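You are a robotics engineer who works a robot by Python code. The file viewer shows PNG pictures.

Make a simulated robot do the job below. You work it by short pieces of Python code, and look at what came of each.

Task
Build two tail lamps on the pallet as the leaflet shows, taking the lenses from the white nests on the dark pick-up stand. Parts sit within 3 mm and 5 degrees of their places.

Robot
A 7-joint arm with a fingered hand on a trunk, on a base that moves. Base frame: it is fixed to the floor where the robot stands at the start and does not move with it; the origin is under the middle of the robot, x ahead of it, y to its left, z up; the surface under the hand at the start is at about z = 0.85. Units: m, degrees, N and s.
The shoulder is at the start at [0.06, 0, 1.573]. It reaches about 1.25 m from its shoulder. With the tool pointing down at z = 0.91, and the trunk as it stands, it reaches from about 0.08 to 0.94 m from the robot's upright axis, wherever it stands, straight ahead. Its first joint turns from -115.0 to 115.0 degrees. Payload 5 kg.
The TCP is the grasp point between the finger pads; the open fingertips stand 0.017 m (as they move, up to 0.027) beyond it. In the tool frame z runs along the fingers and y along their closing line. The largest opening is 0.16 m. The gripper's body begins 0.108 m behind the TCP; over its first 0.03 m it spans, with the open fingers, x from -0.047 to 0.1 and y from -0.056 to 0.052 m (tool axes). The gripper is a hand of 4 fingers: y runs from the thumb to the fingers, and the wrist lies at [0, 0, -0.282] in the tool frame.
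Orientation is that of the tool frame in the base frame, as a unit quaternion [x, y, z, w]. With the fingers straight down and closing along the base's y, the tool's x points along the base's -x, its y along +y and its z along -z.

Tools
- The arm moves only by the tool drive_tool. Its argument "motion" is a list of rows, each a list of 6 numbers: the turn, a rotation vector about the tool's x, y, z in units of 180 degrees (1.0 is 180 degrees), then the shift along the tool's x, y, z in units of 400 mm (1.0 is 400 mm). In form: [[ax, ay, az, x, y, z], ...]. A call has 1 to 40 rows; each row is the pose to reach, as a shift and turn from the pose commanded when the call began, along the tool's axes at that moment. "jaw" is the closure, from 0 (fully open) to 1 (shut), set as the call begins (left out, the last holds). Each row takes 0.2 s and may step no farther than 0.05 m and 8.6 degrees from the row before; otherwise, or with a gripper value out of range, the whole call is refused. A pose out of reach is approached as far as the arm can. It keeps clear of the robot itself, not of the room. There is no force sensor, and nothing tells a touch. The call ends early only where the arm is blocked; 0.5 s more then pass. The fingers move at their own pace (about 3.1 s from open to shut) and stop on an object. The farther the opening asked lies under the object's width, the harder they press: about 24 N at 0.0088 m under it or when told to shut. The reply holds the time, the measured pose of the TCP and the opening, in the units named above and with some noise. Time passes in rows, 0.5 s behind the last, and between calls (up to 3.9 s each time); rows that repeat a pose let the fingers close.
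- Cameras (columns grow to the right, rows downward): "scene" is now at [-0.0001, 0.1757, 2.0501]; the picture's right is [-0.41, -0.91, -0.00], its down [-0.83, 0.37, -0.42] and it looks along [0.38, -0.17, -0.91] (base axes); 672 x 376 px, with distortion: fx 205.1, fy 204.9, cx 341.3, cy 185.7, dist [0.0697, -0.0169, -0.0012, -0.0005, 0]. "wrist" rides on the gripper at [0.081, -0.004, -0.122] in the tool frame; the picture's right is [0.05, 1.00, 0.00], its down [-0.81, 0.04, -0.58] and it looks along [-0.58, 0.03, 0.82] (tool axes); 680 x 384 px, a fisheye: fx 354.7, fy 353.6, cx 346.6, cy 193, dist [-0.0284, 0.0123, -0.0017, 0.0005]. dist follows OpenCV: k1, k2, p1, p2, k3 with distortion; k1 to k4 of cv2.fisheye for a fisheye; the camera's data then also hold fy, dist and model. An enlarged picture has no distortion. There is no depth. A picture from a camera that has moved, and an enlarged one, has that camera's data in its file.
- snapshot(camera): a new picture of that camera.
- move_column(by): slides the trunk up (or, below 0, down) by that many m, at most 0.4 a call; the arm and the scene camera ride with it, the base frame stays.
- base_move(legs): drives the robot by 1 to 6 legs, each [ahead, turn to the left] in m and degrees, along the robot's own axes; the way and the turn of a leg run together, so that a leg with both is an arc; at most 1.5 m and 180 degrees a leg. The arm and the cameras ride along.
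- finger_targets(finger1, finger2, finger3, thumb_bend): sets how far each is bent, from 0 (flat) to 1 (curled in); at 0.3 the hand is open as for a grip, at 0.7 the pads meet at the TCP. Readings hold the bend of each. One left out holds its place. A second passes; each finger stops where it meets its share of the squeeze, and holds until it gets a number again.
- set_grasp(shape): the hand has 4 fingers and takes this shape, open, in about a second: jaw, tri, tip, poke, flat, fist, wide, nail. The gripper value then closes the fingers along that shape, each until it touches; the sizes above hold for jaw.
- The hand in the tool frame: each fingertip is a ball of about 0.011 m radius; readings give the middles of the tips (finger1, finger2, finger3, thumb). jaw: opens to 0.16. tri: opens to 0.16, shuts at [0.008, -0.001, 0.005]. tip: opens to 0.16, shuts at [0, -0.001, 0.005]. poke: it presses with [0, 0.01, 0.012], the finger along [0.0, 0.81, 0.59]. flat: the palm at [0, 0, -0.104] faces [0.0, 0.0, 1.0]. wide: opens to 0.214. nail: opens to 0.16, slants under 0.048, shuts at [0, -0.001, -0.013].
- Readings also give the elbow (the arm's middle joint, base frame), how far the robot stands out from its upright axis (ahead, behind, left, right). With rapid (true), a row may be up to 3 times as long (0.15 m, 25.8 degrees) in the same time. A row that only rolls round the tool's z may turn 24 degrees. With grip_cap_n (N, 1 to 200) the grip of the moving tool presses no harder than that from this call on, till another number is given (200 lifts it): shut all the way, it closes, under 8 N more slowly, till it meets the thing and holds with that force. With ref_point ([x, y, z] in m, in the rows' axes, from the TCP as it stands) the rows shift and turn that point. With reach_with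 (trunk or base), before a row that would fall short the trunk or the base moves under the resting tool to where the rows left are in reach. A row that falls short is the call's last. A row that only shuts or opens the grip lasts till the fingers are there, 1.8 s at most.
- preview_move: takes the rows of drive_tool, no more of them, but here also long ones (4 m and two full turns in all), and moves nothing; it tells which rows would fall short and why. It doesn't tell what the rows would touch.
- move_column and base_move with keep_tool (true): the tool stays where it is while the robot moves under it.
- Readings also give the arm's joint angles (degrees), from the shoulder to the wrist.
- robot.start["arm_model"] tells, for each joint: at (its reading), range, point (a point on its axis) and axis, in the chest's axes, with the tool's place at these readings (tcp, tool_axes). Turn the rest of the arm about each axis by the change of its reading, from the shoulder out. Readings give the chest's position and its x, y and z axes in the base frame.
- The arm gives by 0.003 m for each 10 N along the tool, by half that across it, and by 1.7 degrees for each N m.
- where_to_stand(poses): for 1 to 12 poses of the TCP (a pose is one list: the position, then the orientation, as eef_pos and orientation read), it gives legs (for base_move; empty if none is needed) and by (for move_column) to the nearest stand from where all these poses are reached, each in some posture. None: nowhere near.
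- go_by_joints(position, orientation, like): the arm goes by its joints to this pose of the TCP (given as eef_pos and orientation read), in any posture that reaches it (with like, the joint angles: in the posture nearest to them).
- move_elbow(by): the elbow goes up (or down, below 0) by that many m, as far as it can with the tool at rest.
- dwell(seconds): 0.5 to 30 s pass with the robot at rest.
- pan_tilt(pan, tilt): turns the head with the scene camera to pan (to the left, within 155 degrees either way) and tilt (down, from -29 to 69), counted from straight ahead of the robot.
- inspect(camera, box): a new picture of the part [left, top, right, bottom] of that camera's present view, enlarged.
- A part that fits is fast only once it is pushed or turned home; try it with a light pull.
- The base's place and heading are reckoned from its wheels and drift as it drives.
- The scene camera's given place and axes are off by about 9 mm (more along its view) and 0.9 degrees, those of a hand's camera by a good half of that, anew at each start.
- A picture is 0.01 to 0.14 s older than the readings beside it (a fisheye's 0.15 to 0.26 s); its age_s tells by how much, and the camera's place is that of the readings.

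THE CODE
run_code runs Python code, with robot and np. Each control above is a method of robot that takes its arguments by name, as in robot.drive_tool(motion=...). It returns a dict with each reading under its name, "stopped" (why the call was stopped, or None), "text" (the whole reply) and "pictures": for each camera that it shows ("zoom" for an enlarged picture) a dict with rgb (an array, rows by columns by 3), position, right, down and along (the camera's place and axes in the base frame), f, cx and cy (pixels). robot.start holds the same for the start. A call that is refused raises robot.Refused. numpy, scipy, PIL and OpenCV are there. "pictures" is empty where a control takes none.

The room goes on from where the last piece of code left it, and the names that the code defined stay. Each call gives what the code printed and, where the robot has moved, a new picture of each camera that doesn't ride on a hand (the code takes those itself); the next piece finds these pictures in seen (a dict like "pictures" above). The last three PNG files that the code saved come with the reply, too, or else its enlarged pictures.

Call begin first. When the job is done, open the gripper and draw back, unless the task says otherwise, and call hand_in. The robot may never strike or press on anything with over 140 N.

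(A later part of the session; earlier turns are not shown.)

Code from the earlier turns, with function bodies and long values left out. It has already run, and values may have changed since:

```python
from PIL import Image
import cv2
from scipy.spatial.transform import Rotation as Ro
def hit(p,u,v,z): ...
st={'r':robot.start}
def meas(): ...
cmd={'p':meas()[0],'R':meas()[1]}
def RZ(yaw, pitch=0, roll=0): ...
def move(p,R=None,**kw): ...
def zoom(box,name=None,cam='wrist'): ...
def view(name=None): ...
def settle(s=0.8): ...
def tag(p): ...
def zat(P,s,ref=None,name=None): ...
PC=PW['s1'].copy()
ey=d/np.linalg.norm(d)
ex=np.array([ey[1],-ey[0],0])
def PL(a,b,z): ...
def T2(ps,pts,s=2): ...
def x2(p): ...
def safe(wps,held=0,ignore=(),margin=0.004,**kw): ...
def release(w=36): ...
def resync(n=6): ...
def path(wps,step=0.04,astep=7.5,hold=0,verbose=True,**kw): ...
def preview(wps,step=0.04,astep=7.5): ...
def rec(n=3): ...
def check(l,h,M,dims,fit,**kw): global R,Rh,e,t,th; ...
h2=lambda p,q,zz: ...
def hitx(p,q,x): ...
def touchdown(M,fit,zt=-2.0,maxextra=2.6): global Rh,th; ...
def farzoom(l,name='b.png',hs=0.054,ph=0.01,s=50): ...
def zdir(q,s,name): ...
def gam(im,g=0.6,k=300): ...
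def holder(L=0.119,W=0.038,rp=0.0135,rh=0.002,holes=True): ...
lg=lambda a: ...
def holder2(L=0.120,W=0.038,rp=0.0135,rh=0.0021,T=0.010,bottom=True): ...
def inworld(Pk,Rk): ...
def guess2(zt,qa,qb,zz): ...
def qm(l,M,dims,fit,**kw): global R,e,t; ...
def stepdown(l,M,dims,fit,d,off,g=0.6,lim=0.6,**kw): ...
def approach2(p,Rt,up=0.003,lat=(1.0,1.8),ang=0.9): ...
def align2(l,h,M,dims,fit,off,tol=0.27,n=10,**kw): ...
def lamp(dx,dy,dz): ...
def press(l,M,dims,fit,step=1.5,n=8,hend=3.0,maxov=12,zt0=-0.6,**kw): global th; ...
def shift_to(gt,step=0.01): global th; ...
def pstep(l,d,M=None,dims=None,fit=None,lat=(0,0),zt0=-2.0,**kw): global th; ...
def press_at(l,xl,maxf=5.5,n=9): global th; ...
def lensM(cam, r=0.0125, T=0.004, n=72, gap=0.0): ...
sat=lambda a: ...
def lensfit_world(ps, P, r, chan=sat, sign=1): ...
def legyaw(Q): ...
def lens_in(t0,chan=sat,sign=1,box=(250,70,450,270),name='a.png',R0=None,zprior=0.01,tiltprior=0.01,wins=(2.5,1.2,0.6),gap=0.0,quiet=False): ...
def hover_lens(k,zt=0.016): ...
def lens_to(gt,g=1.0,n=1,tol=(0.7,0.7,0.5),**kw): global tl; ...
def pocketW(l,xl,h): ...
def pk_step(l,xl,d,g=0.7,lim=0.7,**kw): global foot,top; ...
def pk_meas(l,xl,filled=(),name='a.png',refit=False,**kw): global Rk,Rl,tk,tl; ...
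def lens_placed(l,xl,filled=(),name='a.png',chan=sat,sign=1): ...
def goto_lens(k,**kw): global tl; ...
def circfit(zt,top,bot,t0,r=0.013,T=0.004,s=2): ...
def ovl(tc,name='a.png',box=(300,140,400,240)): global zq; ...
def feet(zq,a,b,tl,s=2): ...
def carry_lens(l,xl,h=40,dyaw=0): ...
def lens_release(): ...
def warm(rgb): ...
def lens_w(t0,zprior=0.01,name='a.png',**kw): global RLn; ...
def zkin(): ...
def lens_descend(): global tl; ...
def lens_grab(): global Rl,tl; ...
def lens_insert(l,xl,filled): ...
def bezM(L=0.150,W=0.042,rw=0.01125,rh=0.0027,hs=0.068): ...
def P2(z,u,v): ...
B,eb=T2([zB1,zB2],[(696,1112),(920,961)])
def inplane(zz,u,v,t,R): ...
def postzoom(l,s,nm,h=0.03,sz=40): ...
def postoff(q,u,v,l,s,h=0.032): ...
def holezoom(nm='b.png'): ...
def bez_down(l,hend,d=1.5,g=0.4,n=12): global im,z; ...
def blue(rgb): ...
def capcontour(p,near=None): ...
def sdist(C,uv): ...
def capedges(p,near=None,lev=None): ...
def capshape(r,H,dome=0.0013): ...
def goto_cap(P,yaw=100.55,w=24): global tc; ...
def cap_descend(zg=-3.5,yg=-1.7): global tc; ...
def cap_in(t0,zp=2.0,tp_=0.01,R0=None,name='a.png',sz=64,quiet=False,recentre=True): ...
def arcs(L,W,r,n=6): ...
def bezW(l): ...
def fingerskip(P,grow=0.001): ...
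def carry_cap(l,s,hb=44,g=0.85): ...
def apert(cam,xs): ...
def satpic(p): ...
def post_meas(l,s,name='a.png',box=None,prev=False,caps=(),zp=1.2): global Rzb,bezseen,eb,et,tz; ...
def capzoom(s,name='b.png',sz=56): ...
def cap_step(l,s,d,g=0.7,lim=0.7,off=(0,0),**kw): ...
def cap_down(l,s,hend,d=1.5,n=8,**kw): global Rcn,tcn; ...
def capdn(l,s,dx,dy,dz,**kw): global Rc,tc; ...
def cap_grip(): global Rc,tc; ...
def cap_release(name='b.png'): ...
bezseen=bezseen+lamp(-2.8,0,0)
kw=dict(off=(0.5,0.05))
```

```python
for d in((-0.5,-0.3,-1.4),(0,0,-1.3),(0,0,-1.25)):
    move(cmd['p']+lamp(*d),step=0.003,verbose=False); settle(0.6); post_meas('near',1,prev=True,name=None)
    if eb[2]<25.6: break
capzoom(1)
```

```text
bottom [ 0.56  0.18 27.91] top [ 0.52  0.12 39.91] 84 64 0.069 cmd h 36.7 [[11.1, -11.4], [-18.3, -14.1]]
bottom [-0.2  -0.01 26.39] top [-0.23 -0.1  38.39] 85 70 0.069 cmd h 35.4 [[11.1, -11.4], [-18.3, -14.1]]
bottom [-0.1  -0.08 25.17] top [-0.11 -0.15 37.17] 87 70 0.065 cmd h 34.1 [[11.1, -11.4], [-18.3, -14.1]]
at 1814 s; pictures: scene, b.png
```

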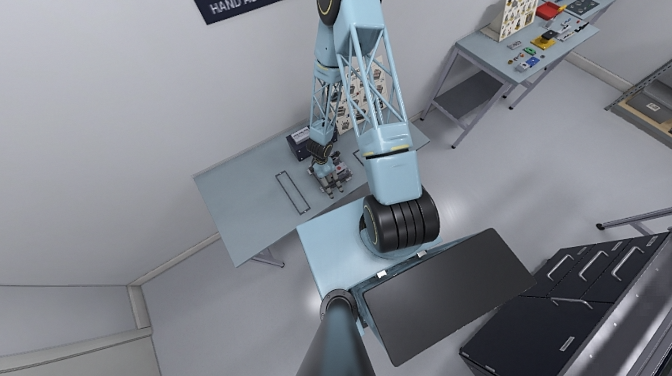

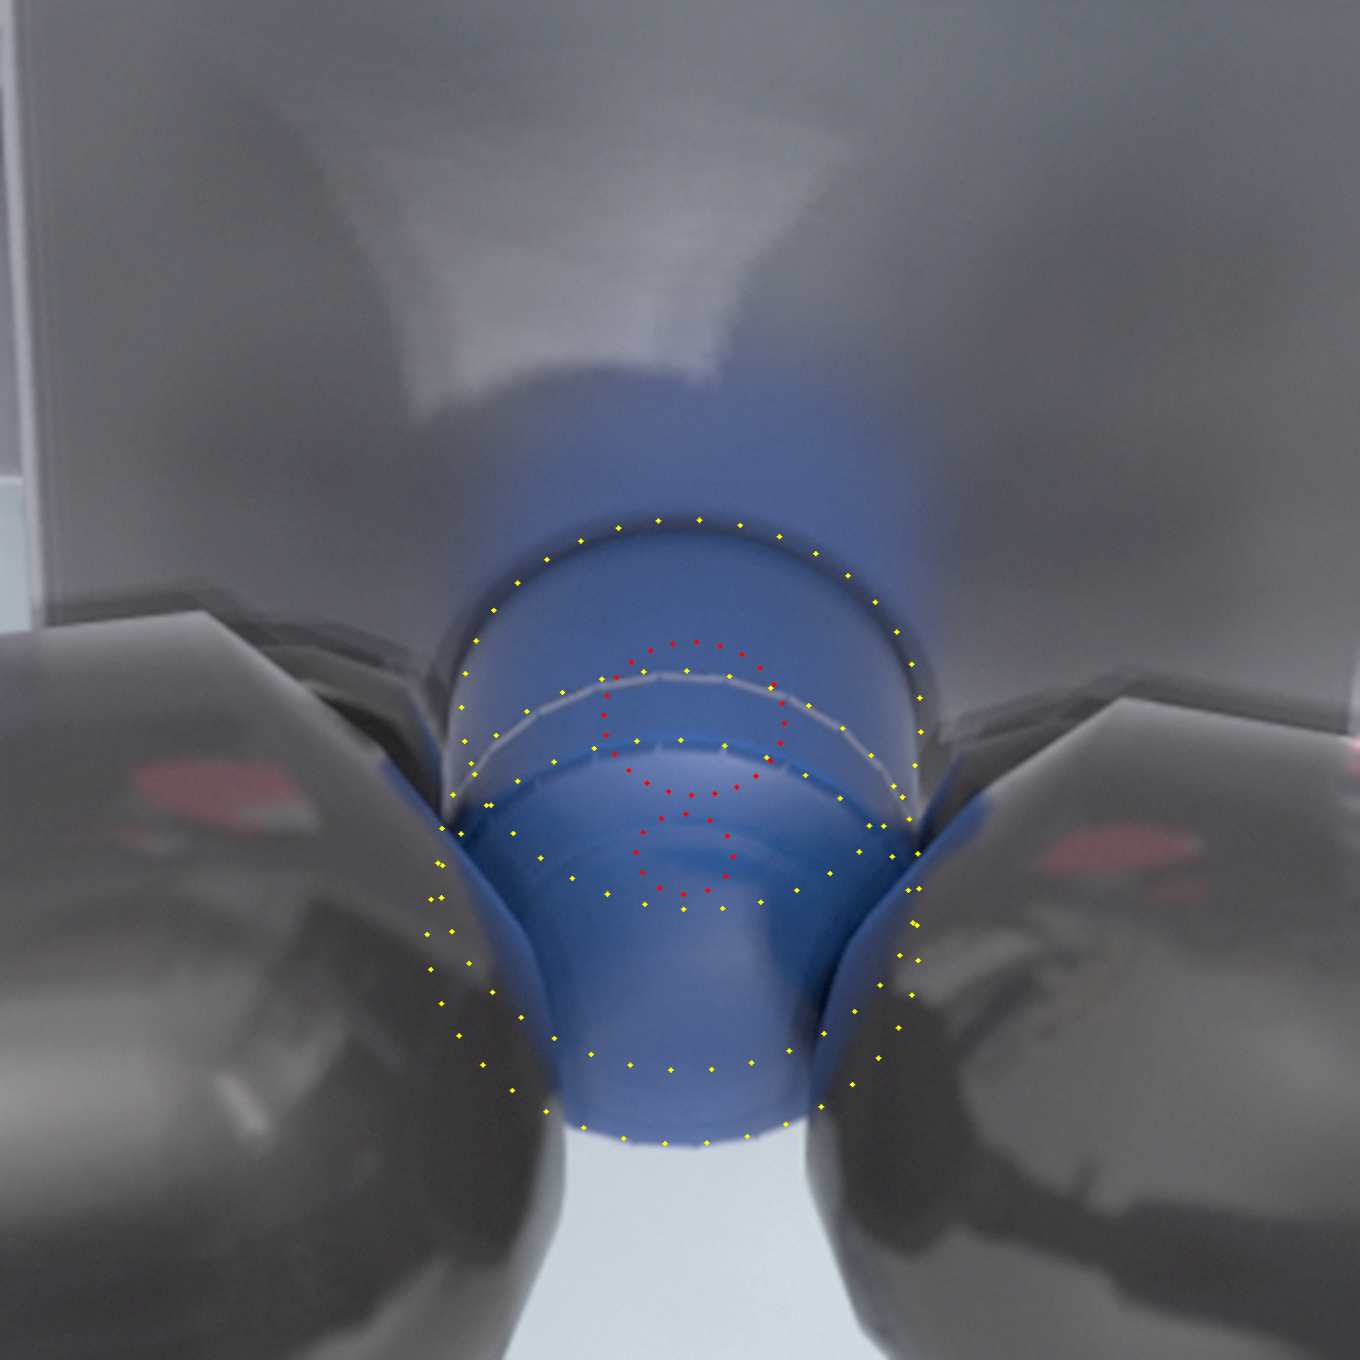

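```python
cap_release()
move([cmd['p'][0],cmd['p'][1],1.05],verbose=False)
print(robot.start['arm_model'])
print(st['r']['text'])
```

```text
1818.3 nail w 0.0215 bend [0.01, 0.7, 0.01, 0.55] tips [[29.7, 124.7, -15.2], [0.7, 21.5, -10.6], [-29.9, 123.9, -14.2], [-0.1, -24.2, -14.0]]
{'at': [65.6, 51.21, 18.71, 94.75, -23.86, 38.0, -124.41], 'range': [[-112.0, 112.0], [-18.0, 155.0], [-147.0, 147.0], [2.0, 147.0], [-164.0, 164.0], [-115.0, 115.0], [-172.0, 172.0]], 'point': [[0.0599, 0.0003, -0.0999], [0.0599, 0.0003, 0.0001], [0.1081, -0.106, 0.0939], [0.2439, -0.3716, 0.281], [0.3347, -0.4549, 0.1892], [0.4941, -0.5639, -0.0576], [0.4942, -0.5639, -0.1276]], 'axis': [[0.0001, -0.0002, -1.0], [0.9107, 0.4132, 0.0], [0.322, -0.7097, 0.6266], [0.7795, 0.5743, 0.25], [0.5087, -0.3477, -0.7876], [0.565, 0.8251, 0.0007], [0.001, 0.0002, -1.0]], 'slides': [False, False, False, False, False, False, False], 'tcp': [0.4944, -0.5638, -0.3393], 'tool_axes': [[-1.0, -0.0001, -0.001], [-0.0001, 1.0, 0.0002], [0.001, 0.0002, -1.0]]}
time_s: 1819.6
eef_pos: [0.486, 0.0512, 1.0498]
orientation: [0.768, -0.64, 0.004, -0.011]
width: 0.0215
shape: nail
bend: [0.01, 0.7, 0.01, 0.55]
fingertips: [[0.0297, 0.1247, -0.0152], [0.0007, 0.0215, -0.0106], [-0.0299, 0.1239, -0.0142], [-0.0001, -0.0242, -0.014]]
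joint angles: [-8.4, 42.1, -1.9, 136.3, -104.0, -1.9, -79.5]
elbow: [0.4209, 0.0531, 1.788]
joints allow a turn about the tool's z of: [360.0, -150.0]
trunk travel left (down, up): [-0.803, 0.187]
robot x, y, heading: [-0.0027, -0.0014, -0.2]
stands out: [0.575, 0.31, 0.35, 0.35]
chest position: [0.0017, -0.0004, 1.4487]
chest axes: [[1.0, -0.0001, -0.0001], [0.0001, 1.0, 0.0], [0.0001, 0.0, 1.0]]
head pan, tilt: [-24.3, 65.3]
at 1820 s; pictures: scene, b.png
```

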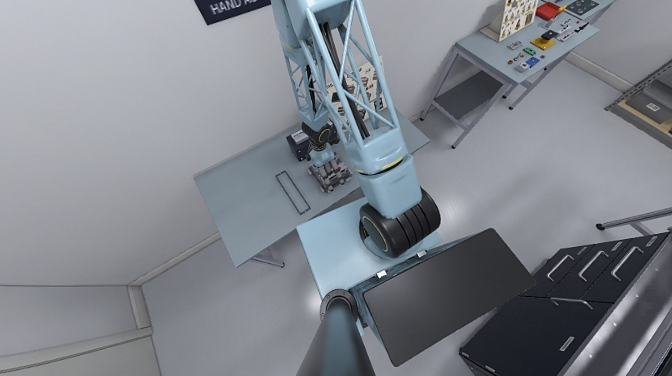

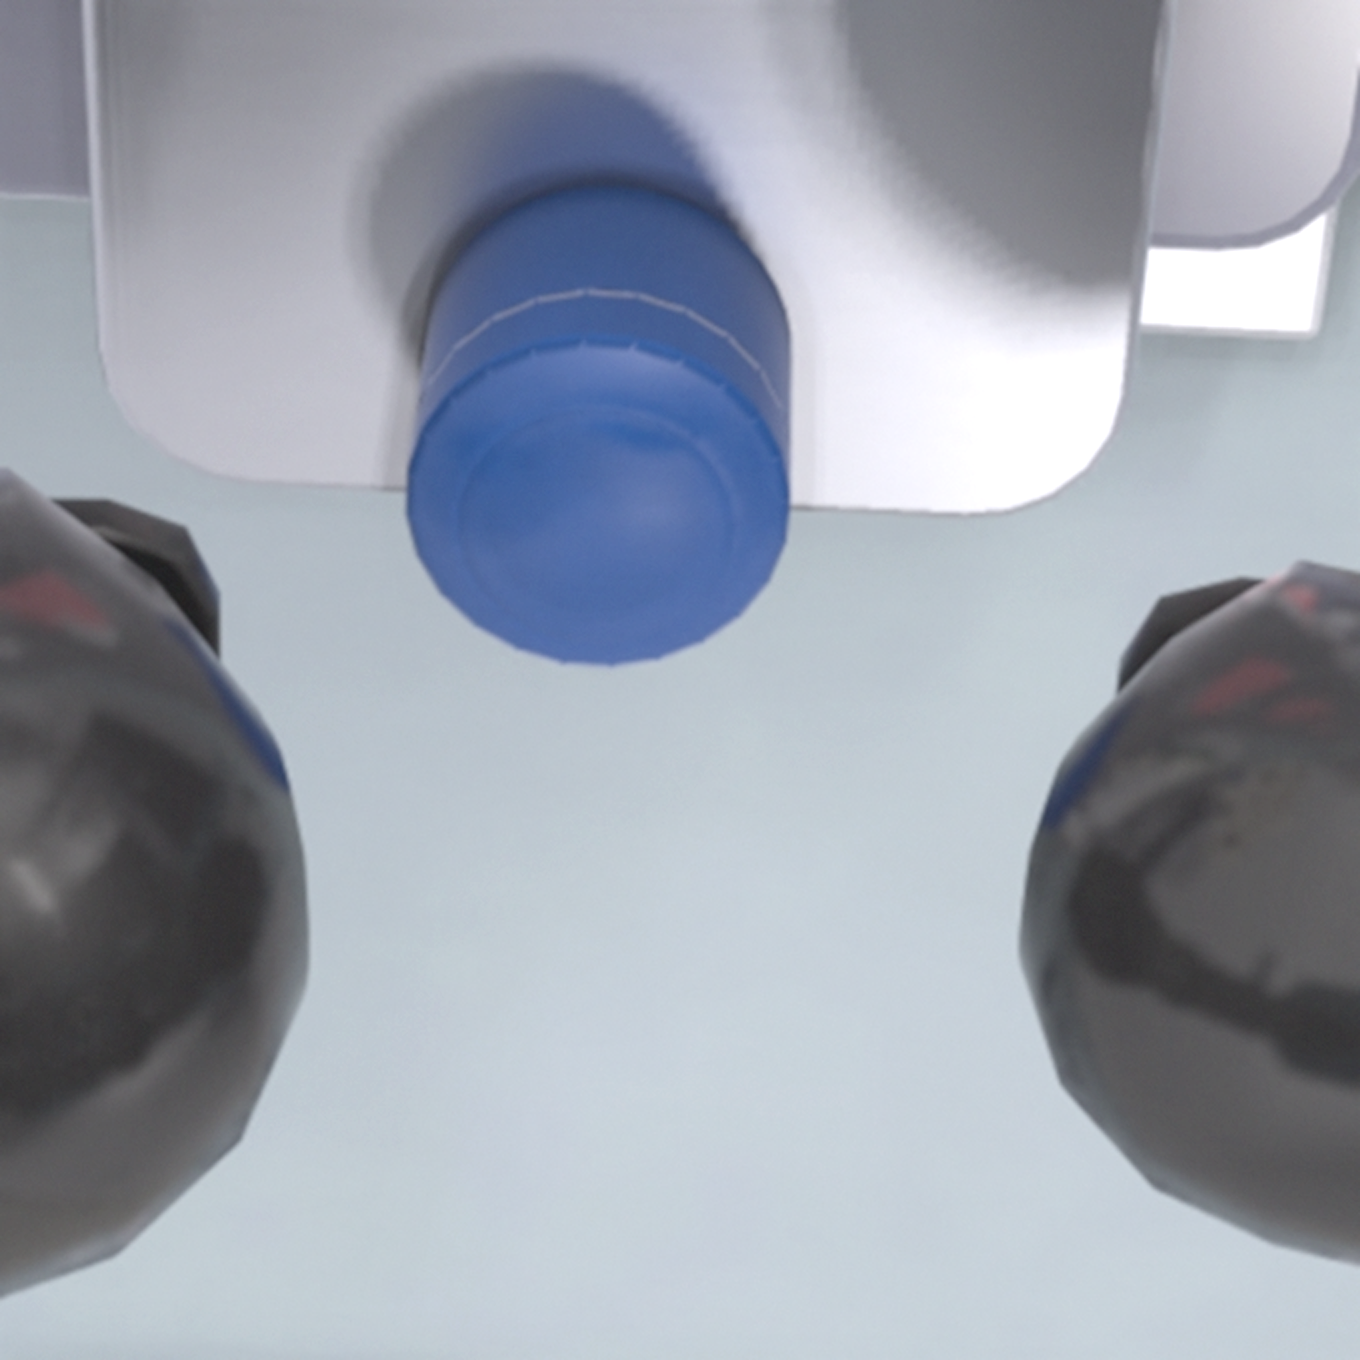

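```python
safe([(PL(100,40,1.08),RZ(100.55)),(PL(270,20,1.08),RZ(100.55))],step=0.025); settle(0.8); print(st['r']['joint angles'])
vA=view(); Image.fromarray(x2(vA)).save('a.png')
safe([(PL(285,130,1.08),RZ(100.55))],step=0.025); settle(0.8)
vB=view(); Image.fromarray(x2(vB)).save('b.png')
```

```text
[-29.3, 62.2, -38.0, 87.6, -132.4, -47.4, -37.8]
at 1826 s; pictures: scene, a.png, b.png
```

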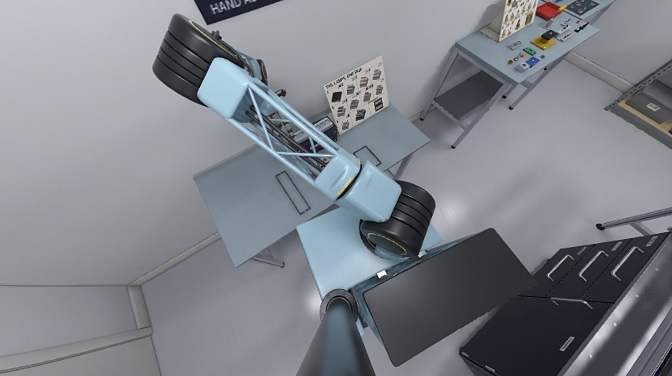

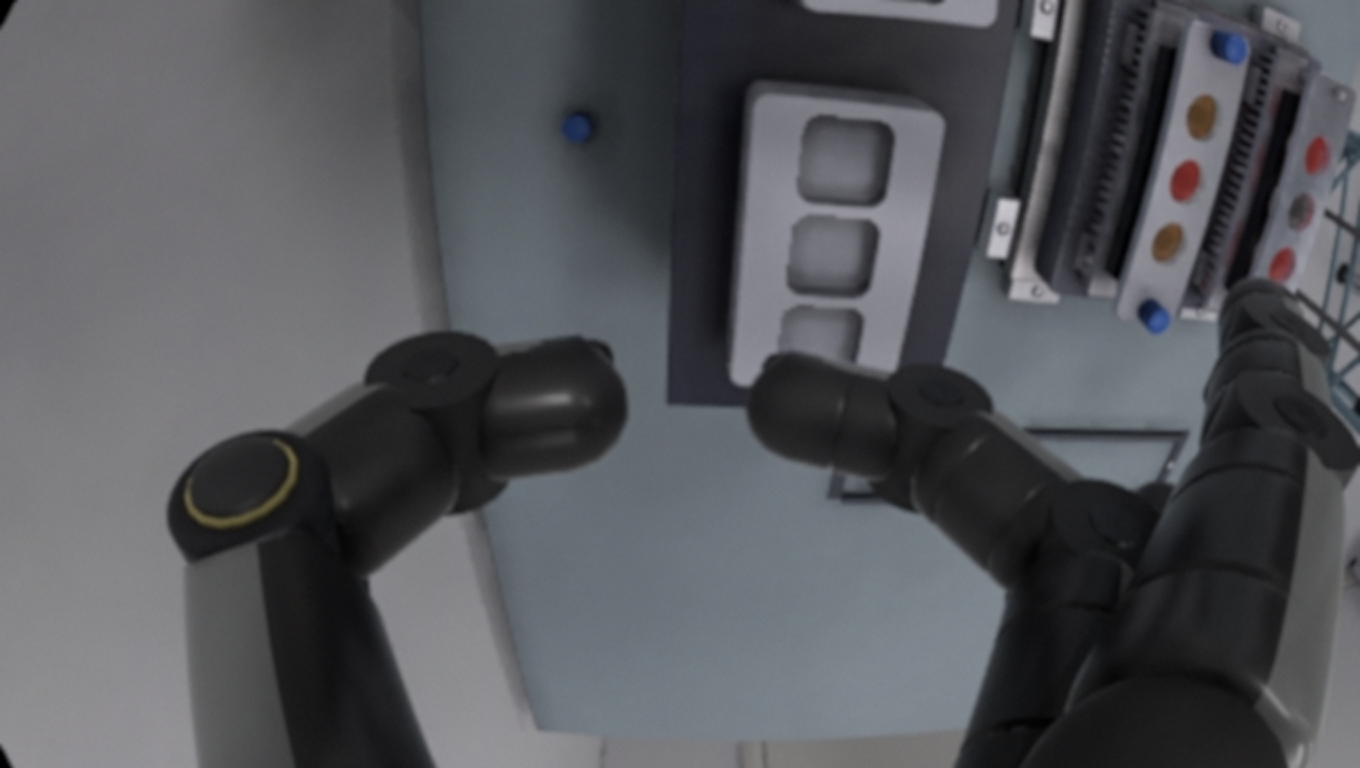

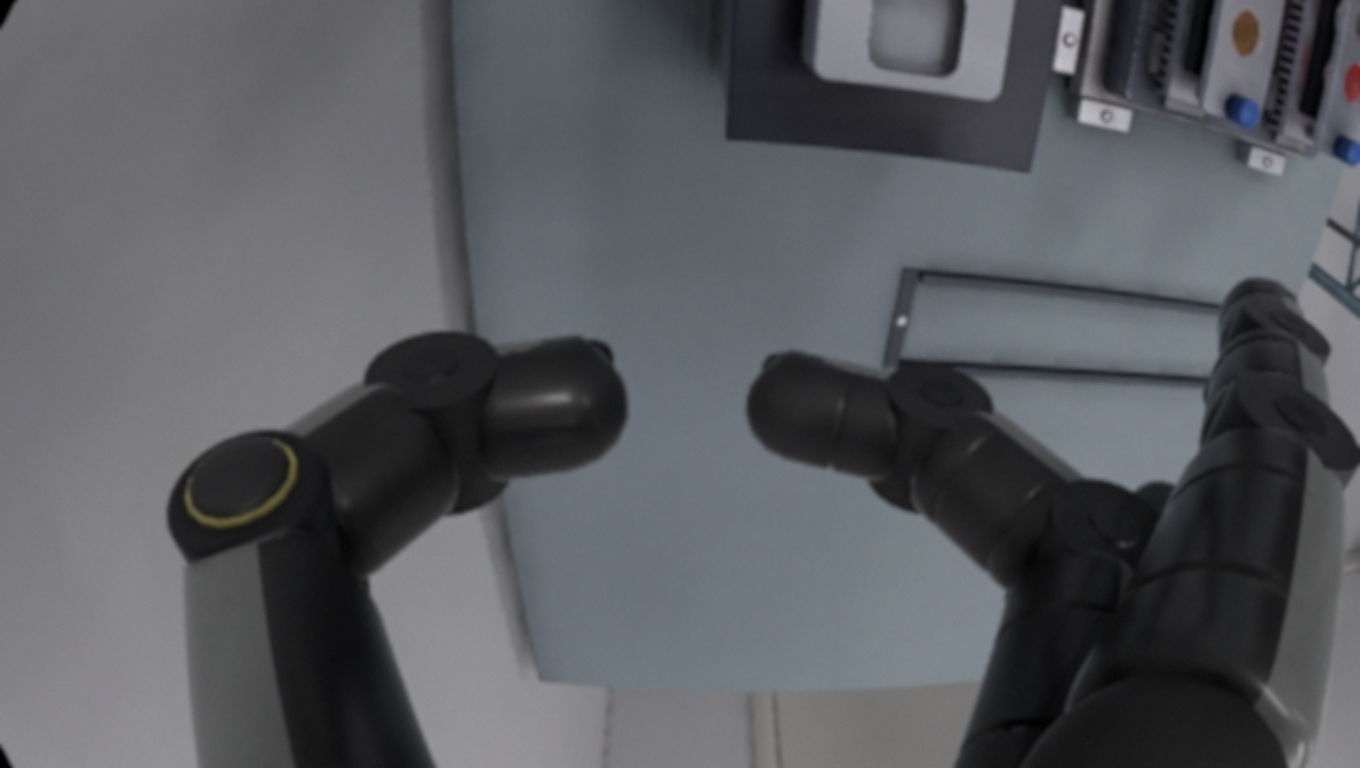

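```python
def ab(X): X=np.array(X); return np.r_[(X-[PC[0],PC[1],0])@ex*1000,(X-[PC[0],PC[1],0])@ey*1000,X[2]*1000].round(1)
def H2(p,u,v,z): return ab(hit(p,(u+.5)/2-.5,(v+.5)/2-.5,z))
print('elbow',st['r']['elbow'])
for n,pts in dict(stand_bl=((668,404),(726,139)),tablecorner=((538,730),(540,680)),nest_bl=((733,383),(818,77)),shadowcorner=((527,727),(527,677))).items():
    X,e=T2([vA,vB],pts); print(n,ab(X),e)
print('cap',H2(vA,577,128,0.8635))
print('table edge',[H2(vA,*q,0.8505) for q in((420,10),(428,130),(445,300),(500,590),(538,730))])
print('table edge',[H2(vB,*q,0.8505) for q in((452,10),(458,140),(472,300),(540,680))])
print('floor',[H2(vB,*q,0.0) for q in((608,700),(603,760))],[H2(vA,*q,0.0) for q in((603,745),(601,765))])
print('stand back',[H2(vA,*q,0.966) for q in((683,5),(673,200),(668,404))],'front',H2(vB,1030,171,0.966))
print('nest',[H2(vA,*q,0.995) for q in((752,100),(729,370),(944,125),(900,365))])
za=tag(zoom([240,290,400,384])); Image.fromarray(gam(x2(za),0.75,255)).save('a.png'); print(za['rgb'].shape)
```

```text
elbow [0.4449, 0.258, 1.6416]
stand_bl [275.6 111.9 970.8] [0.62 0.62]
tablecorner [403.2 628.5 865. ] [0.96 0.96]
nest_bl [252.1  83.9 994.6] [1.17 1.17]
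shadowcorner [416.6 632.8 860.5] [0.7 0.7]
cap [326.7  27.2 863.5]
table edge [array([409.4, -35.6, 850.5]), array([409. ,  29.8, 850.5]), array([410.2, 132.8, 850.5]), array([410.4, 399.9, 850.5]), array([409.8, 658.3, 850.5])]
table edge [array([406.9,  76.1, 850.5]), array([407.1, 146.4, 850.5]), array([407.8, 243. , 850.5]), array([407.2, 653.5, 850.5])]
floor [array([ 470.3, 2219.1,    0. ]), array([ 515.1, 2746.7,    0. ])] [array([ 496.6, 2493.3,    0. ]), array([ 516.1, 2698.4,    0. ])]
stand back [array([276.9, -42.9, 966. ]), array([277.3,  26.4, 966. ]), array([276.3, 115.4, 966. ])] front [160.9 112.5 966. ]
nest [array([255.3, -17.5, 995. ]), array([255.1,  77.8, 995. ]), array([195.7, -16.2, 995. ]), array([193.6,  72.4, 995. ])]
(680, 680, 3)
at 1826 s; pictures: a.png
```

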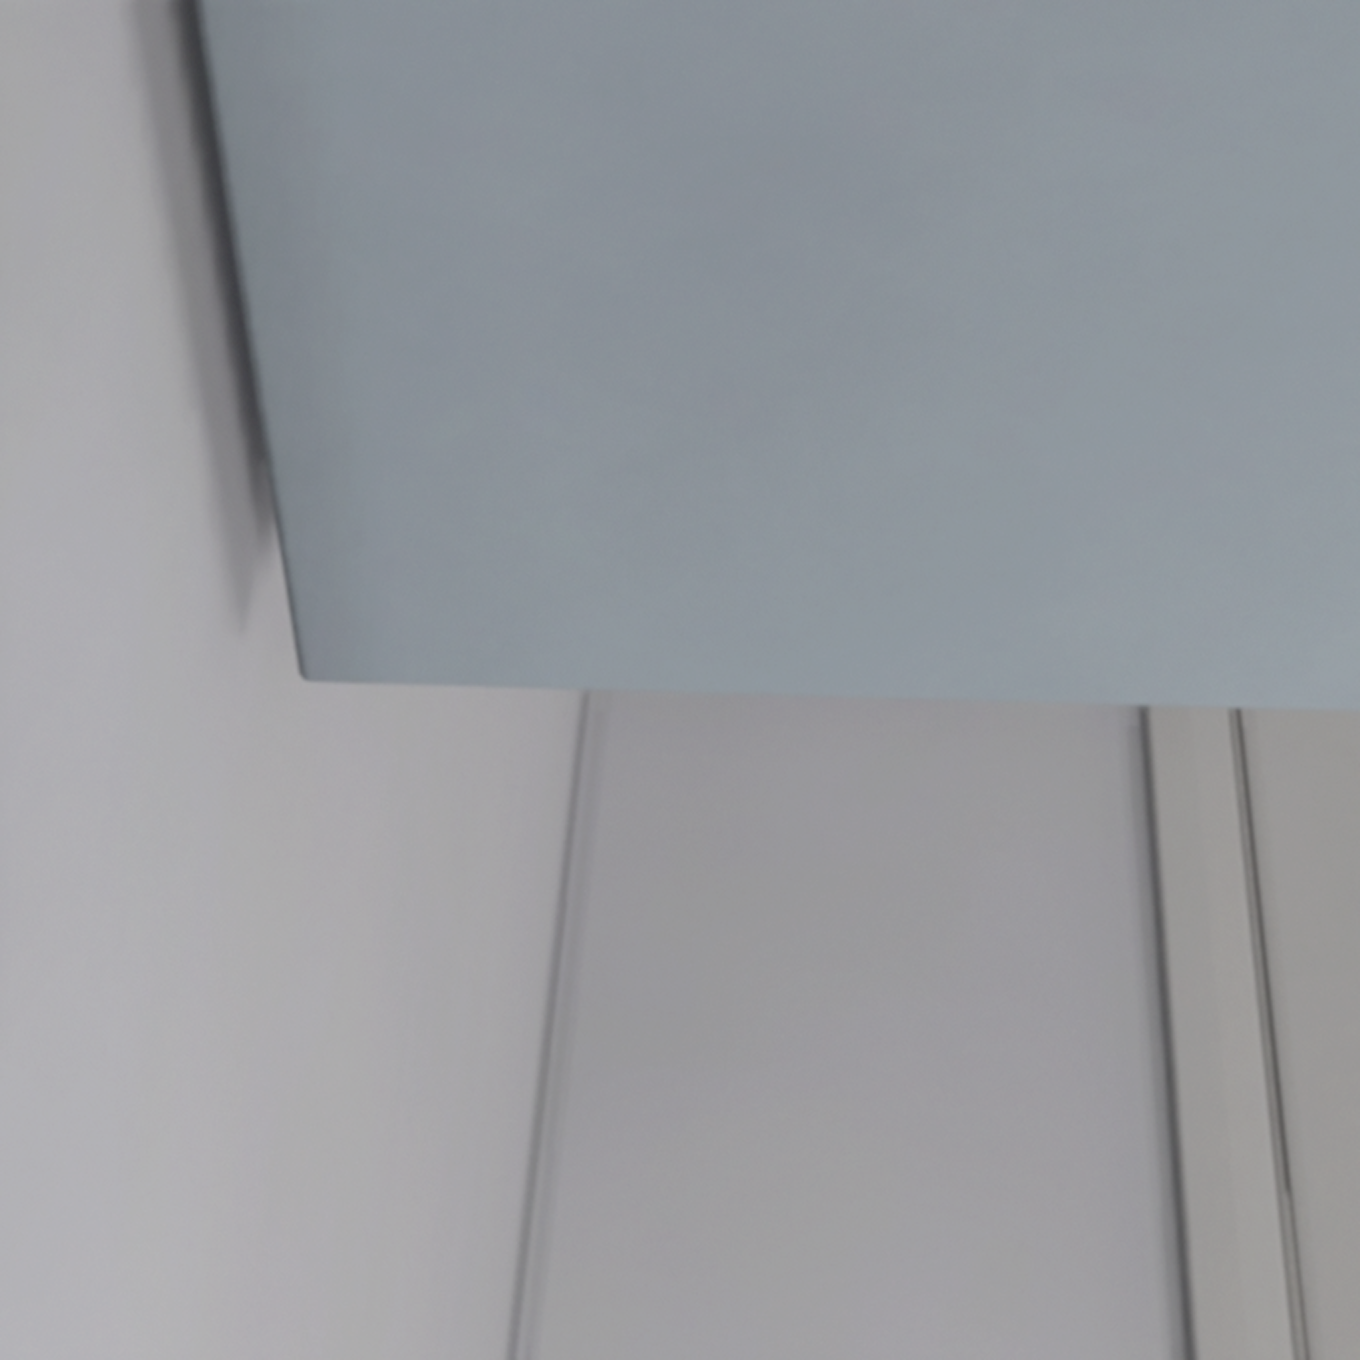

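```python
zB=za
C0=PL(415,640,0.85)
safe([(PL(150,330,1.08),RZ(75))],step=0.025); settle(0.8)
vC=view(); zC=zat(C0,100,vC); Image.fromarray(gam(x2(zC),0.75,255)).save('a.png')
safe([(PL(290,520,1.0),RZ(100.55))],step=0.025); settle(0.8)
vD=view(); zD=zat(C0,150,vD); Image.fromarray(gam(x2(zD),0.75,255)).save('b.png'); print(st['r']['joint angles'],st['r']['elbow'])
```

```text
[-56.1, 79.9, -38.7, 55.2, -133.1, -58.0, 8.3] [0.3601, 0.3964, 1.5027]
at 1832 s; pictures: scene, a.png, b.png
```

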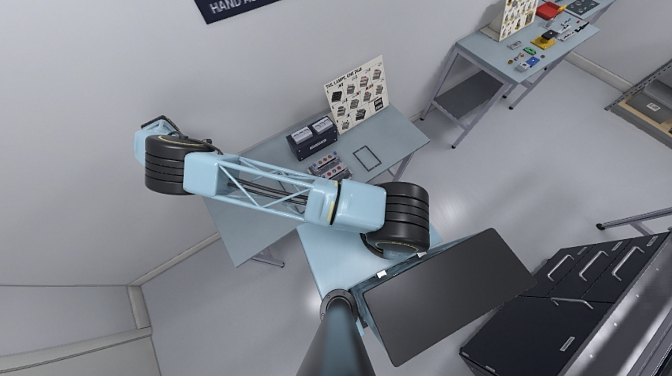

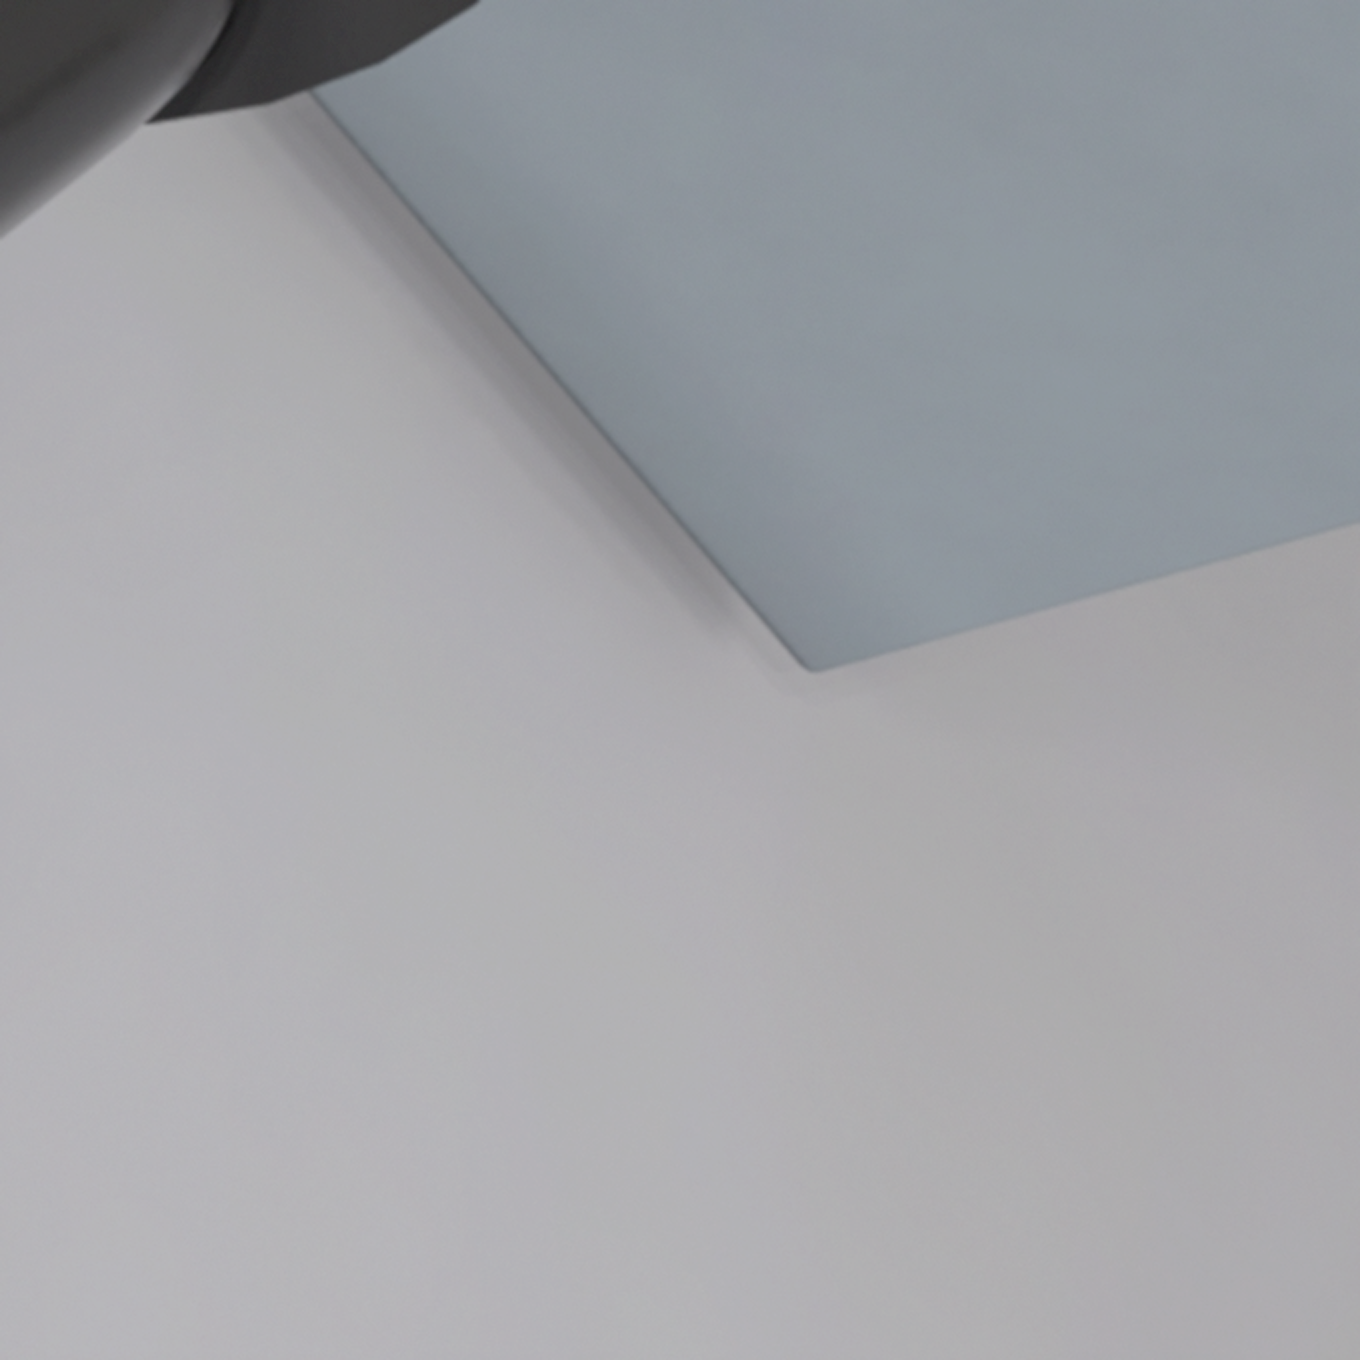

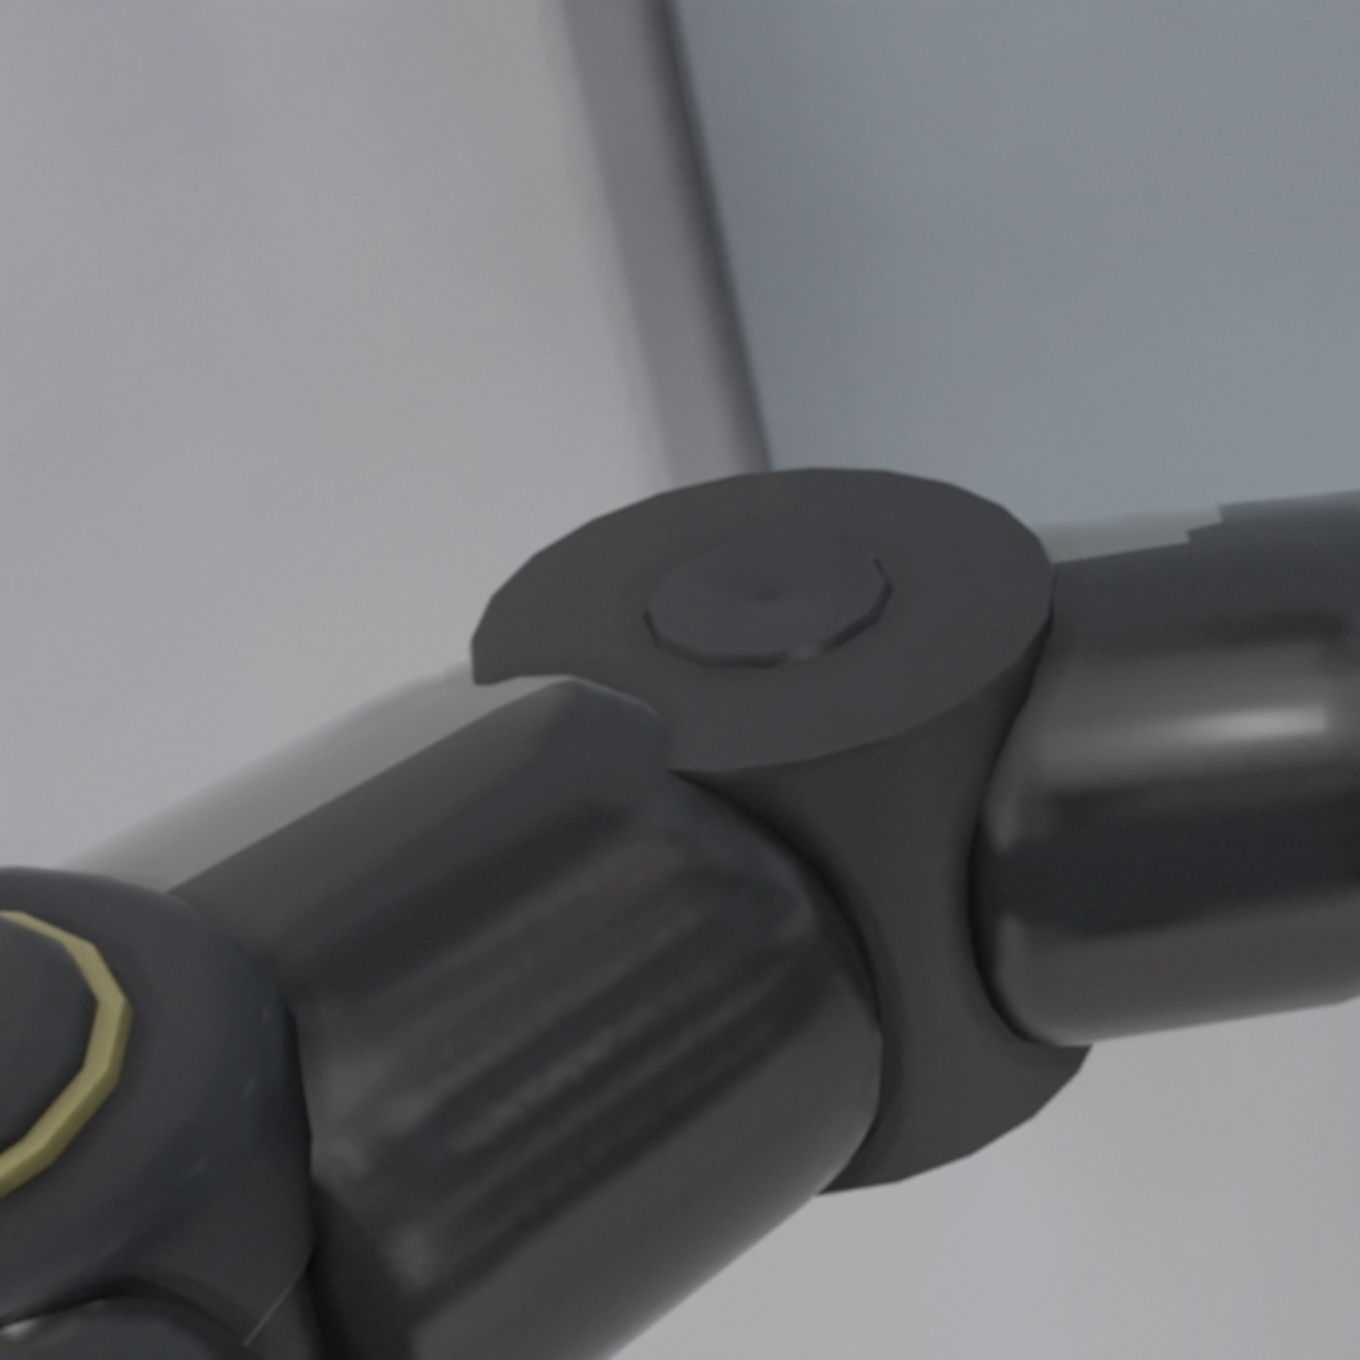

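```python
print(preview([(PL(290,520,1.02),RZ(100.55,-20))]))
safe([(PL(290,500,1.02),RZ(100.55,-12))],step=0.025,astep=4); settle(0.8)
vE=view(); Image.fromarray(gam(x2(vE),0.75,255)).save('a.png')
print(T2([zB,zC],[(305,680),(812,671)])[0],ab(T2([zB,zC],[(305,680),(812,671)])[0]))
X,e=T2([zB,zC],[(242,633),(724,632)]); print(ab(X),e)
```

```text
every row is in reach
fingertips at the last pose, as now bent (base frame): [[0.616, 0.514, 1.044], [0.713, 0.559, 1.03], [0.607, 0.569, 1.023], [0.757, 0.568, 1.033]]
[0.8236 0.7018 0.8584] [403.7 645.5 858.4]
[421.3 647.2 845.9] [0.17 0.17]
at 1834 s; pictures: scene, a.png
```

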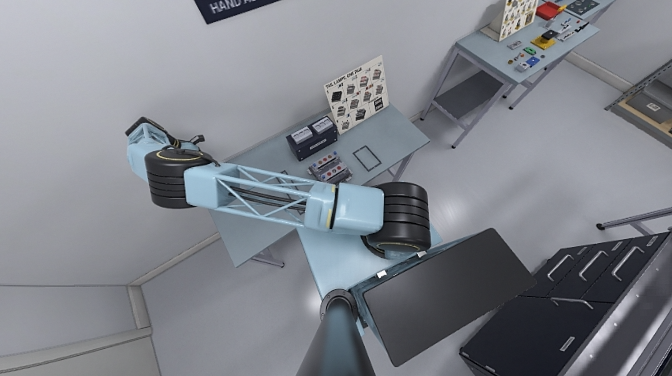

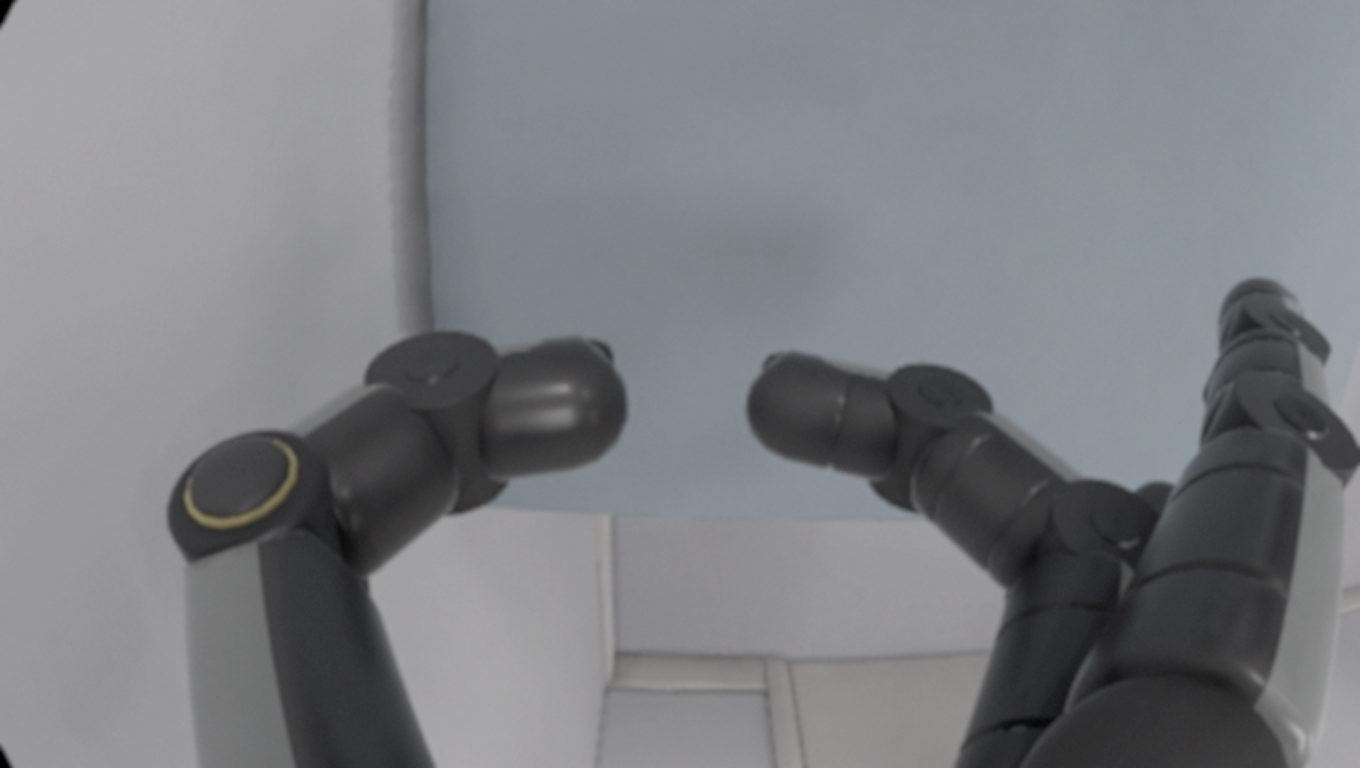

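```python
print('floor/skirting',[H2(vE,*q,0.0) for q in((613,520),(614,590),(616,648))],'top',[H2(vE,*q,0.09) for q in((599,520),(602,600),(606,685))])
z=robot.inspect(camera='scene',box=[115,100,235,220])['pictures']['zoom']; print(z['rgb'].shape)
Image.fromarray(z['rgb']).resize((1300,int(1300*z['rgb'].shape[0]/z['rgb'].shape[1])),Image.BICUBIC).save('a.png')
print(st['r']['joint angles'])
```

```text
floor/skirting [array([ 406.2, 1231.9,    0. ]), array([ 406.9, 1412.5,    0. ]), array([ 406. , 1586.9,    0. ])] top [array([ 423. , 1172.3,   90. ]), array([ 422.3, 1365. ,   90. ]), array([ 421.8, 1617.5,   90. ])]
(378, 672, 3)
[-59.0, 83.0, -45.9, 49.7, -140.2, -66.2, 16.4]
at 1834 s; pictures: a.png
```

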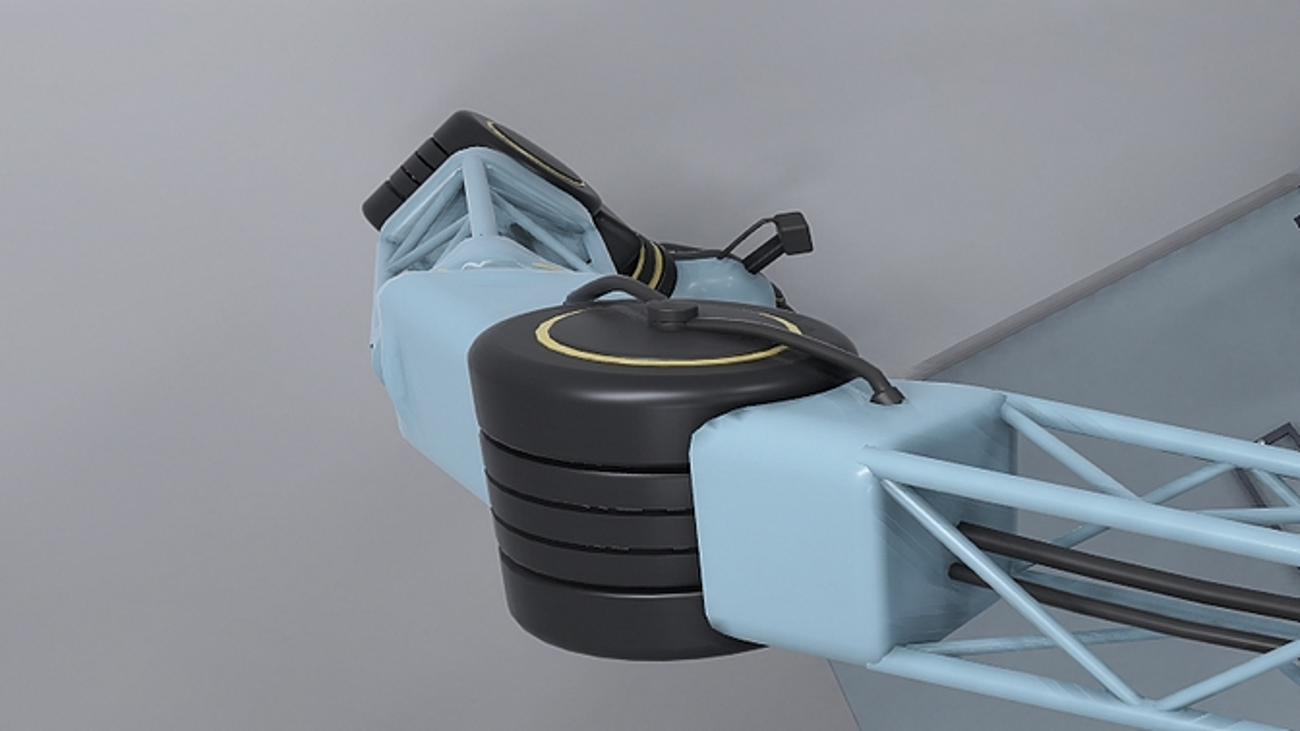

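```python
R1=RZ(100.55,70)
sc=np.array(seen['scene']['position']); P1=np.array([0.55,0.42,1.30])
def aim(R,P):
    d=R.inv().apply(sc-(P+R.apply([0,0,-0.13]))); return R*Ro.from_euler('z',np.arctan2(-d[0],d[1]))
R2=aim(R1,P1); print(R2.inv().apply(sc-P1))
W=[([0.6,0.42,1.15],RZ(100.55,0)),(P1,R1),(P1,R2)]
print(preview(W))
safe(W,step=0.03,astep=5); settle(0.8); print(st['r']['joint angles'],st['r']['elbow'])
```

```text
[ 0.      0.7952 -0.3431]
every row is in reach
fingertips at the last pose, as now bent (base frame): [[0.438, 0.408, 1.363], [0.536, 0.413, 1.316], [0.476, 0.431, 1.404], [0.571, 0.406, 1.289]]
[-26.8, 40.0, -12.3, 118.8, -88.5, -76.3, -24.2] [0.3784, 0.1487, 1.8019]
at 1842 s; pictures: scene
```

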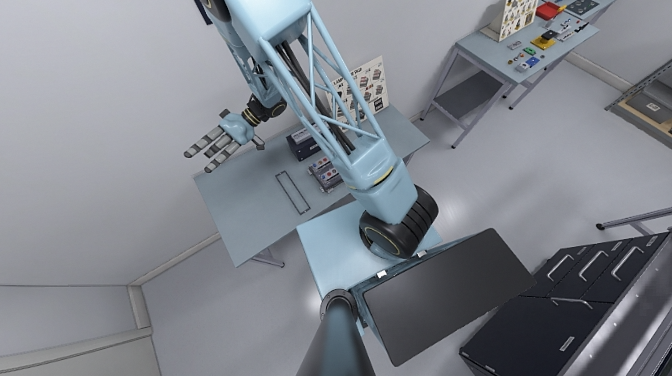

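```python
zs=robot.inspect(camera='scene',box=[175,85,305,175])['pictures']['zoom']; print(zs['rgb'].shape,zs.keys())
pm,Rm=meas()
def toolortho(zs,pm,Rm,y=0.0,xr=(-130,150),zr=(-380,60),s=3):
    X,Z=np.meshgrid(np.arange(xr[1],xr[0],-1/s),np.arange(zr[0],zr[1],1/s),indexing='ij')
    P=Rm.apply(np.stack([X.ravel(),0*X.ravel()+y*1000,Z.ravel()],1)/1000)+pm
    d=P-np.array(zs['position']); w=d@np.array(zs['along']); u=zs['cx']+zs['f']*(d@np.array(zs['right']))/w; v=zs['cy']+zs['f']*(d@np.array(zs['down']))/w
    im=cv2.remap(zs['rgb'],u.reshape(X.shape).astype(np.float32),v.reshape(X.shape).astype(np.float32),cv2.INTER_CUBIC); im=gam(im,0.7,255).copy()
    for x in range(-100,151,50): cv2.line(im,(0,(xr[1]-x)*s),(im.shape[1],(xr[1]-x)*s),(255,0,0),1); cv2.putText(im,str(x),(2,(xr[1]-x)*s-2),0,0.5,(255,0,0))
    for z in range(-350,51,50): cv2.line(im,((z-zr[0])*s,0),((z-zr[0])*s,im.shape[0]),(255,0,0),1); cv2.putText(im,str(z),((z-zr[0])*s+2,14),0,0.5,(255,0,0))
    for q in list(st['r']['fingertips'])+[[0.081,-0.004,-0.122],[0,0,-0.282]]:
        c=Rm.inv().apply(np.array(zs['position'])-pm); q=np.array(q); t=(y-c[1])/(q[1]-c[1]); q=(c+t*(q-c))*1000
        cv2.circle(im,(int((q[2]-zr[0])*s),int((xr[1]-q[0])*s)),4,(0,255,0),-1)
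    return im
Image.fromarray(toolortho(zs,pm,Rm)).save('a.png')
```

```text
(378, 672, 3) dict_keys(['position', 'right', 'down', 'along', 'f', 'cx', 'cy', 'age_s', 'rgb'])
at 1842 s; pictures: a.png
```

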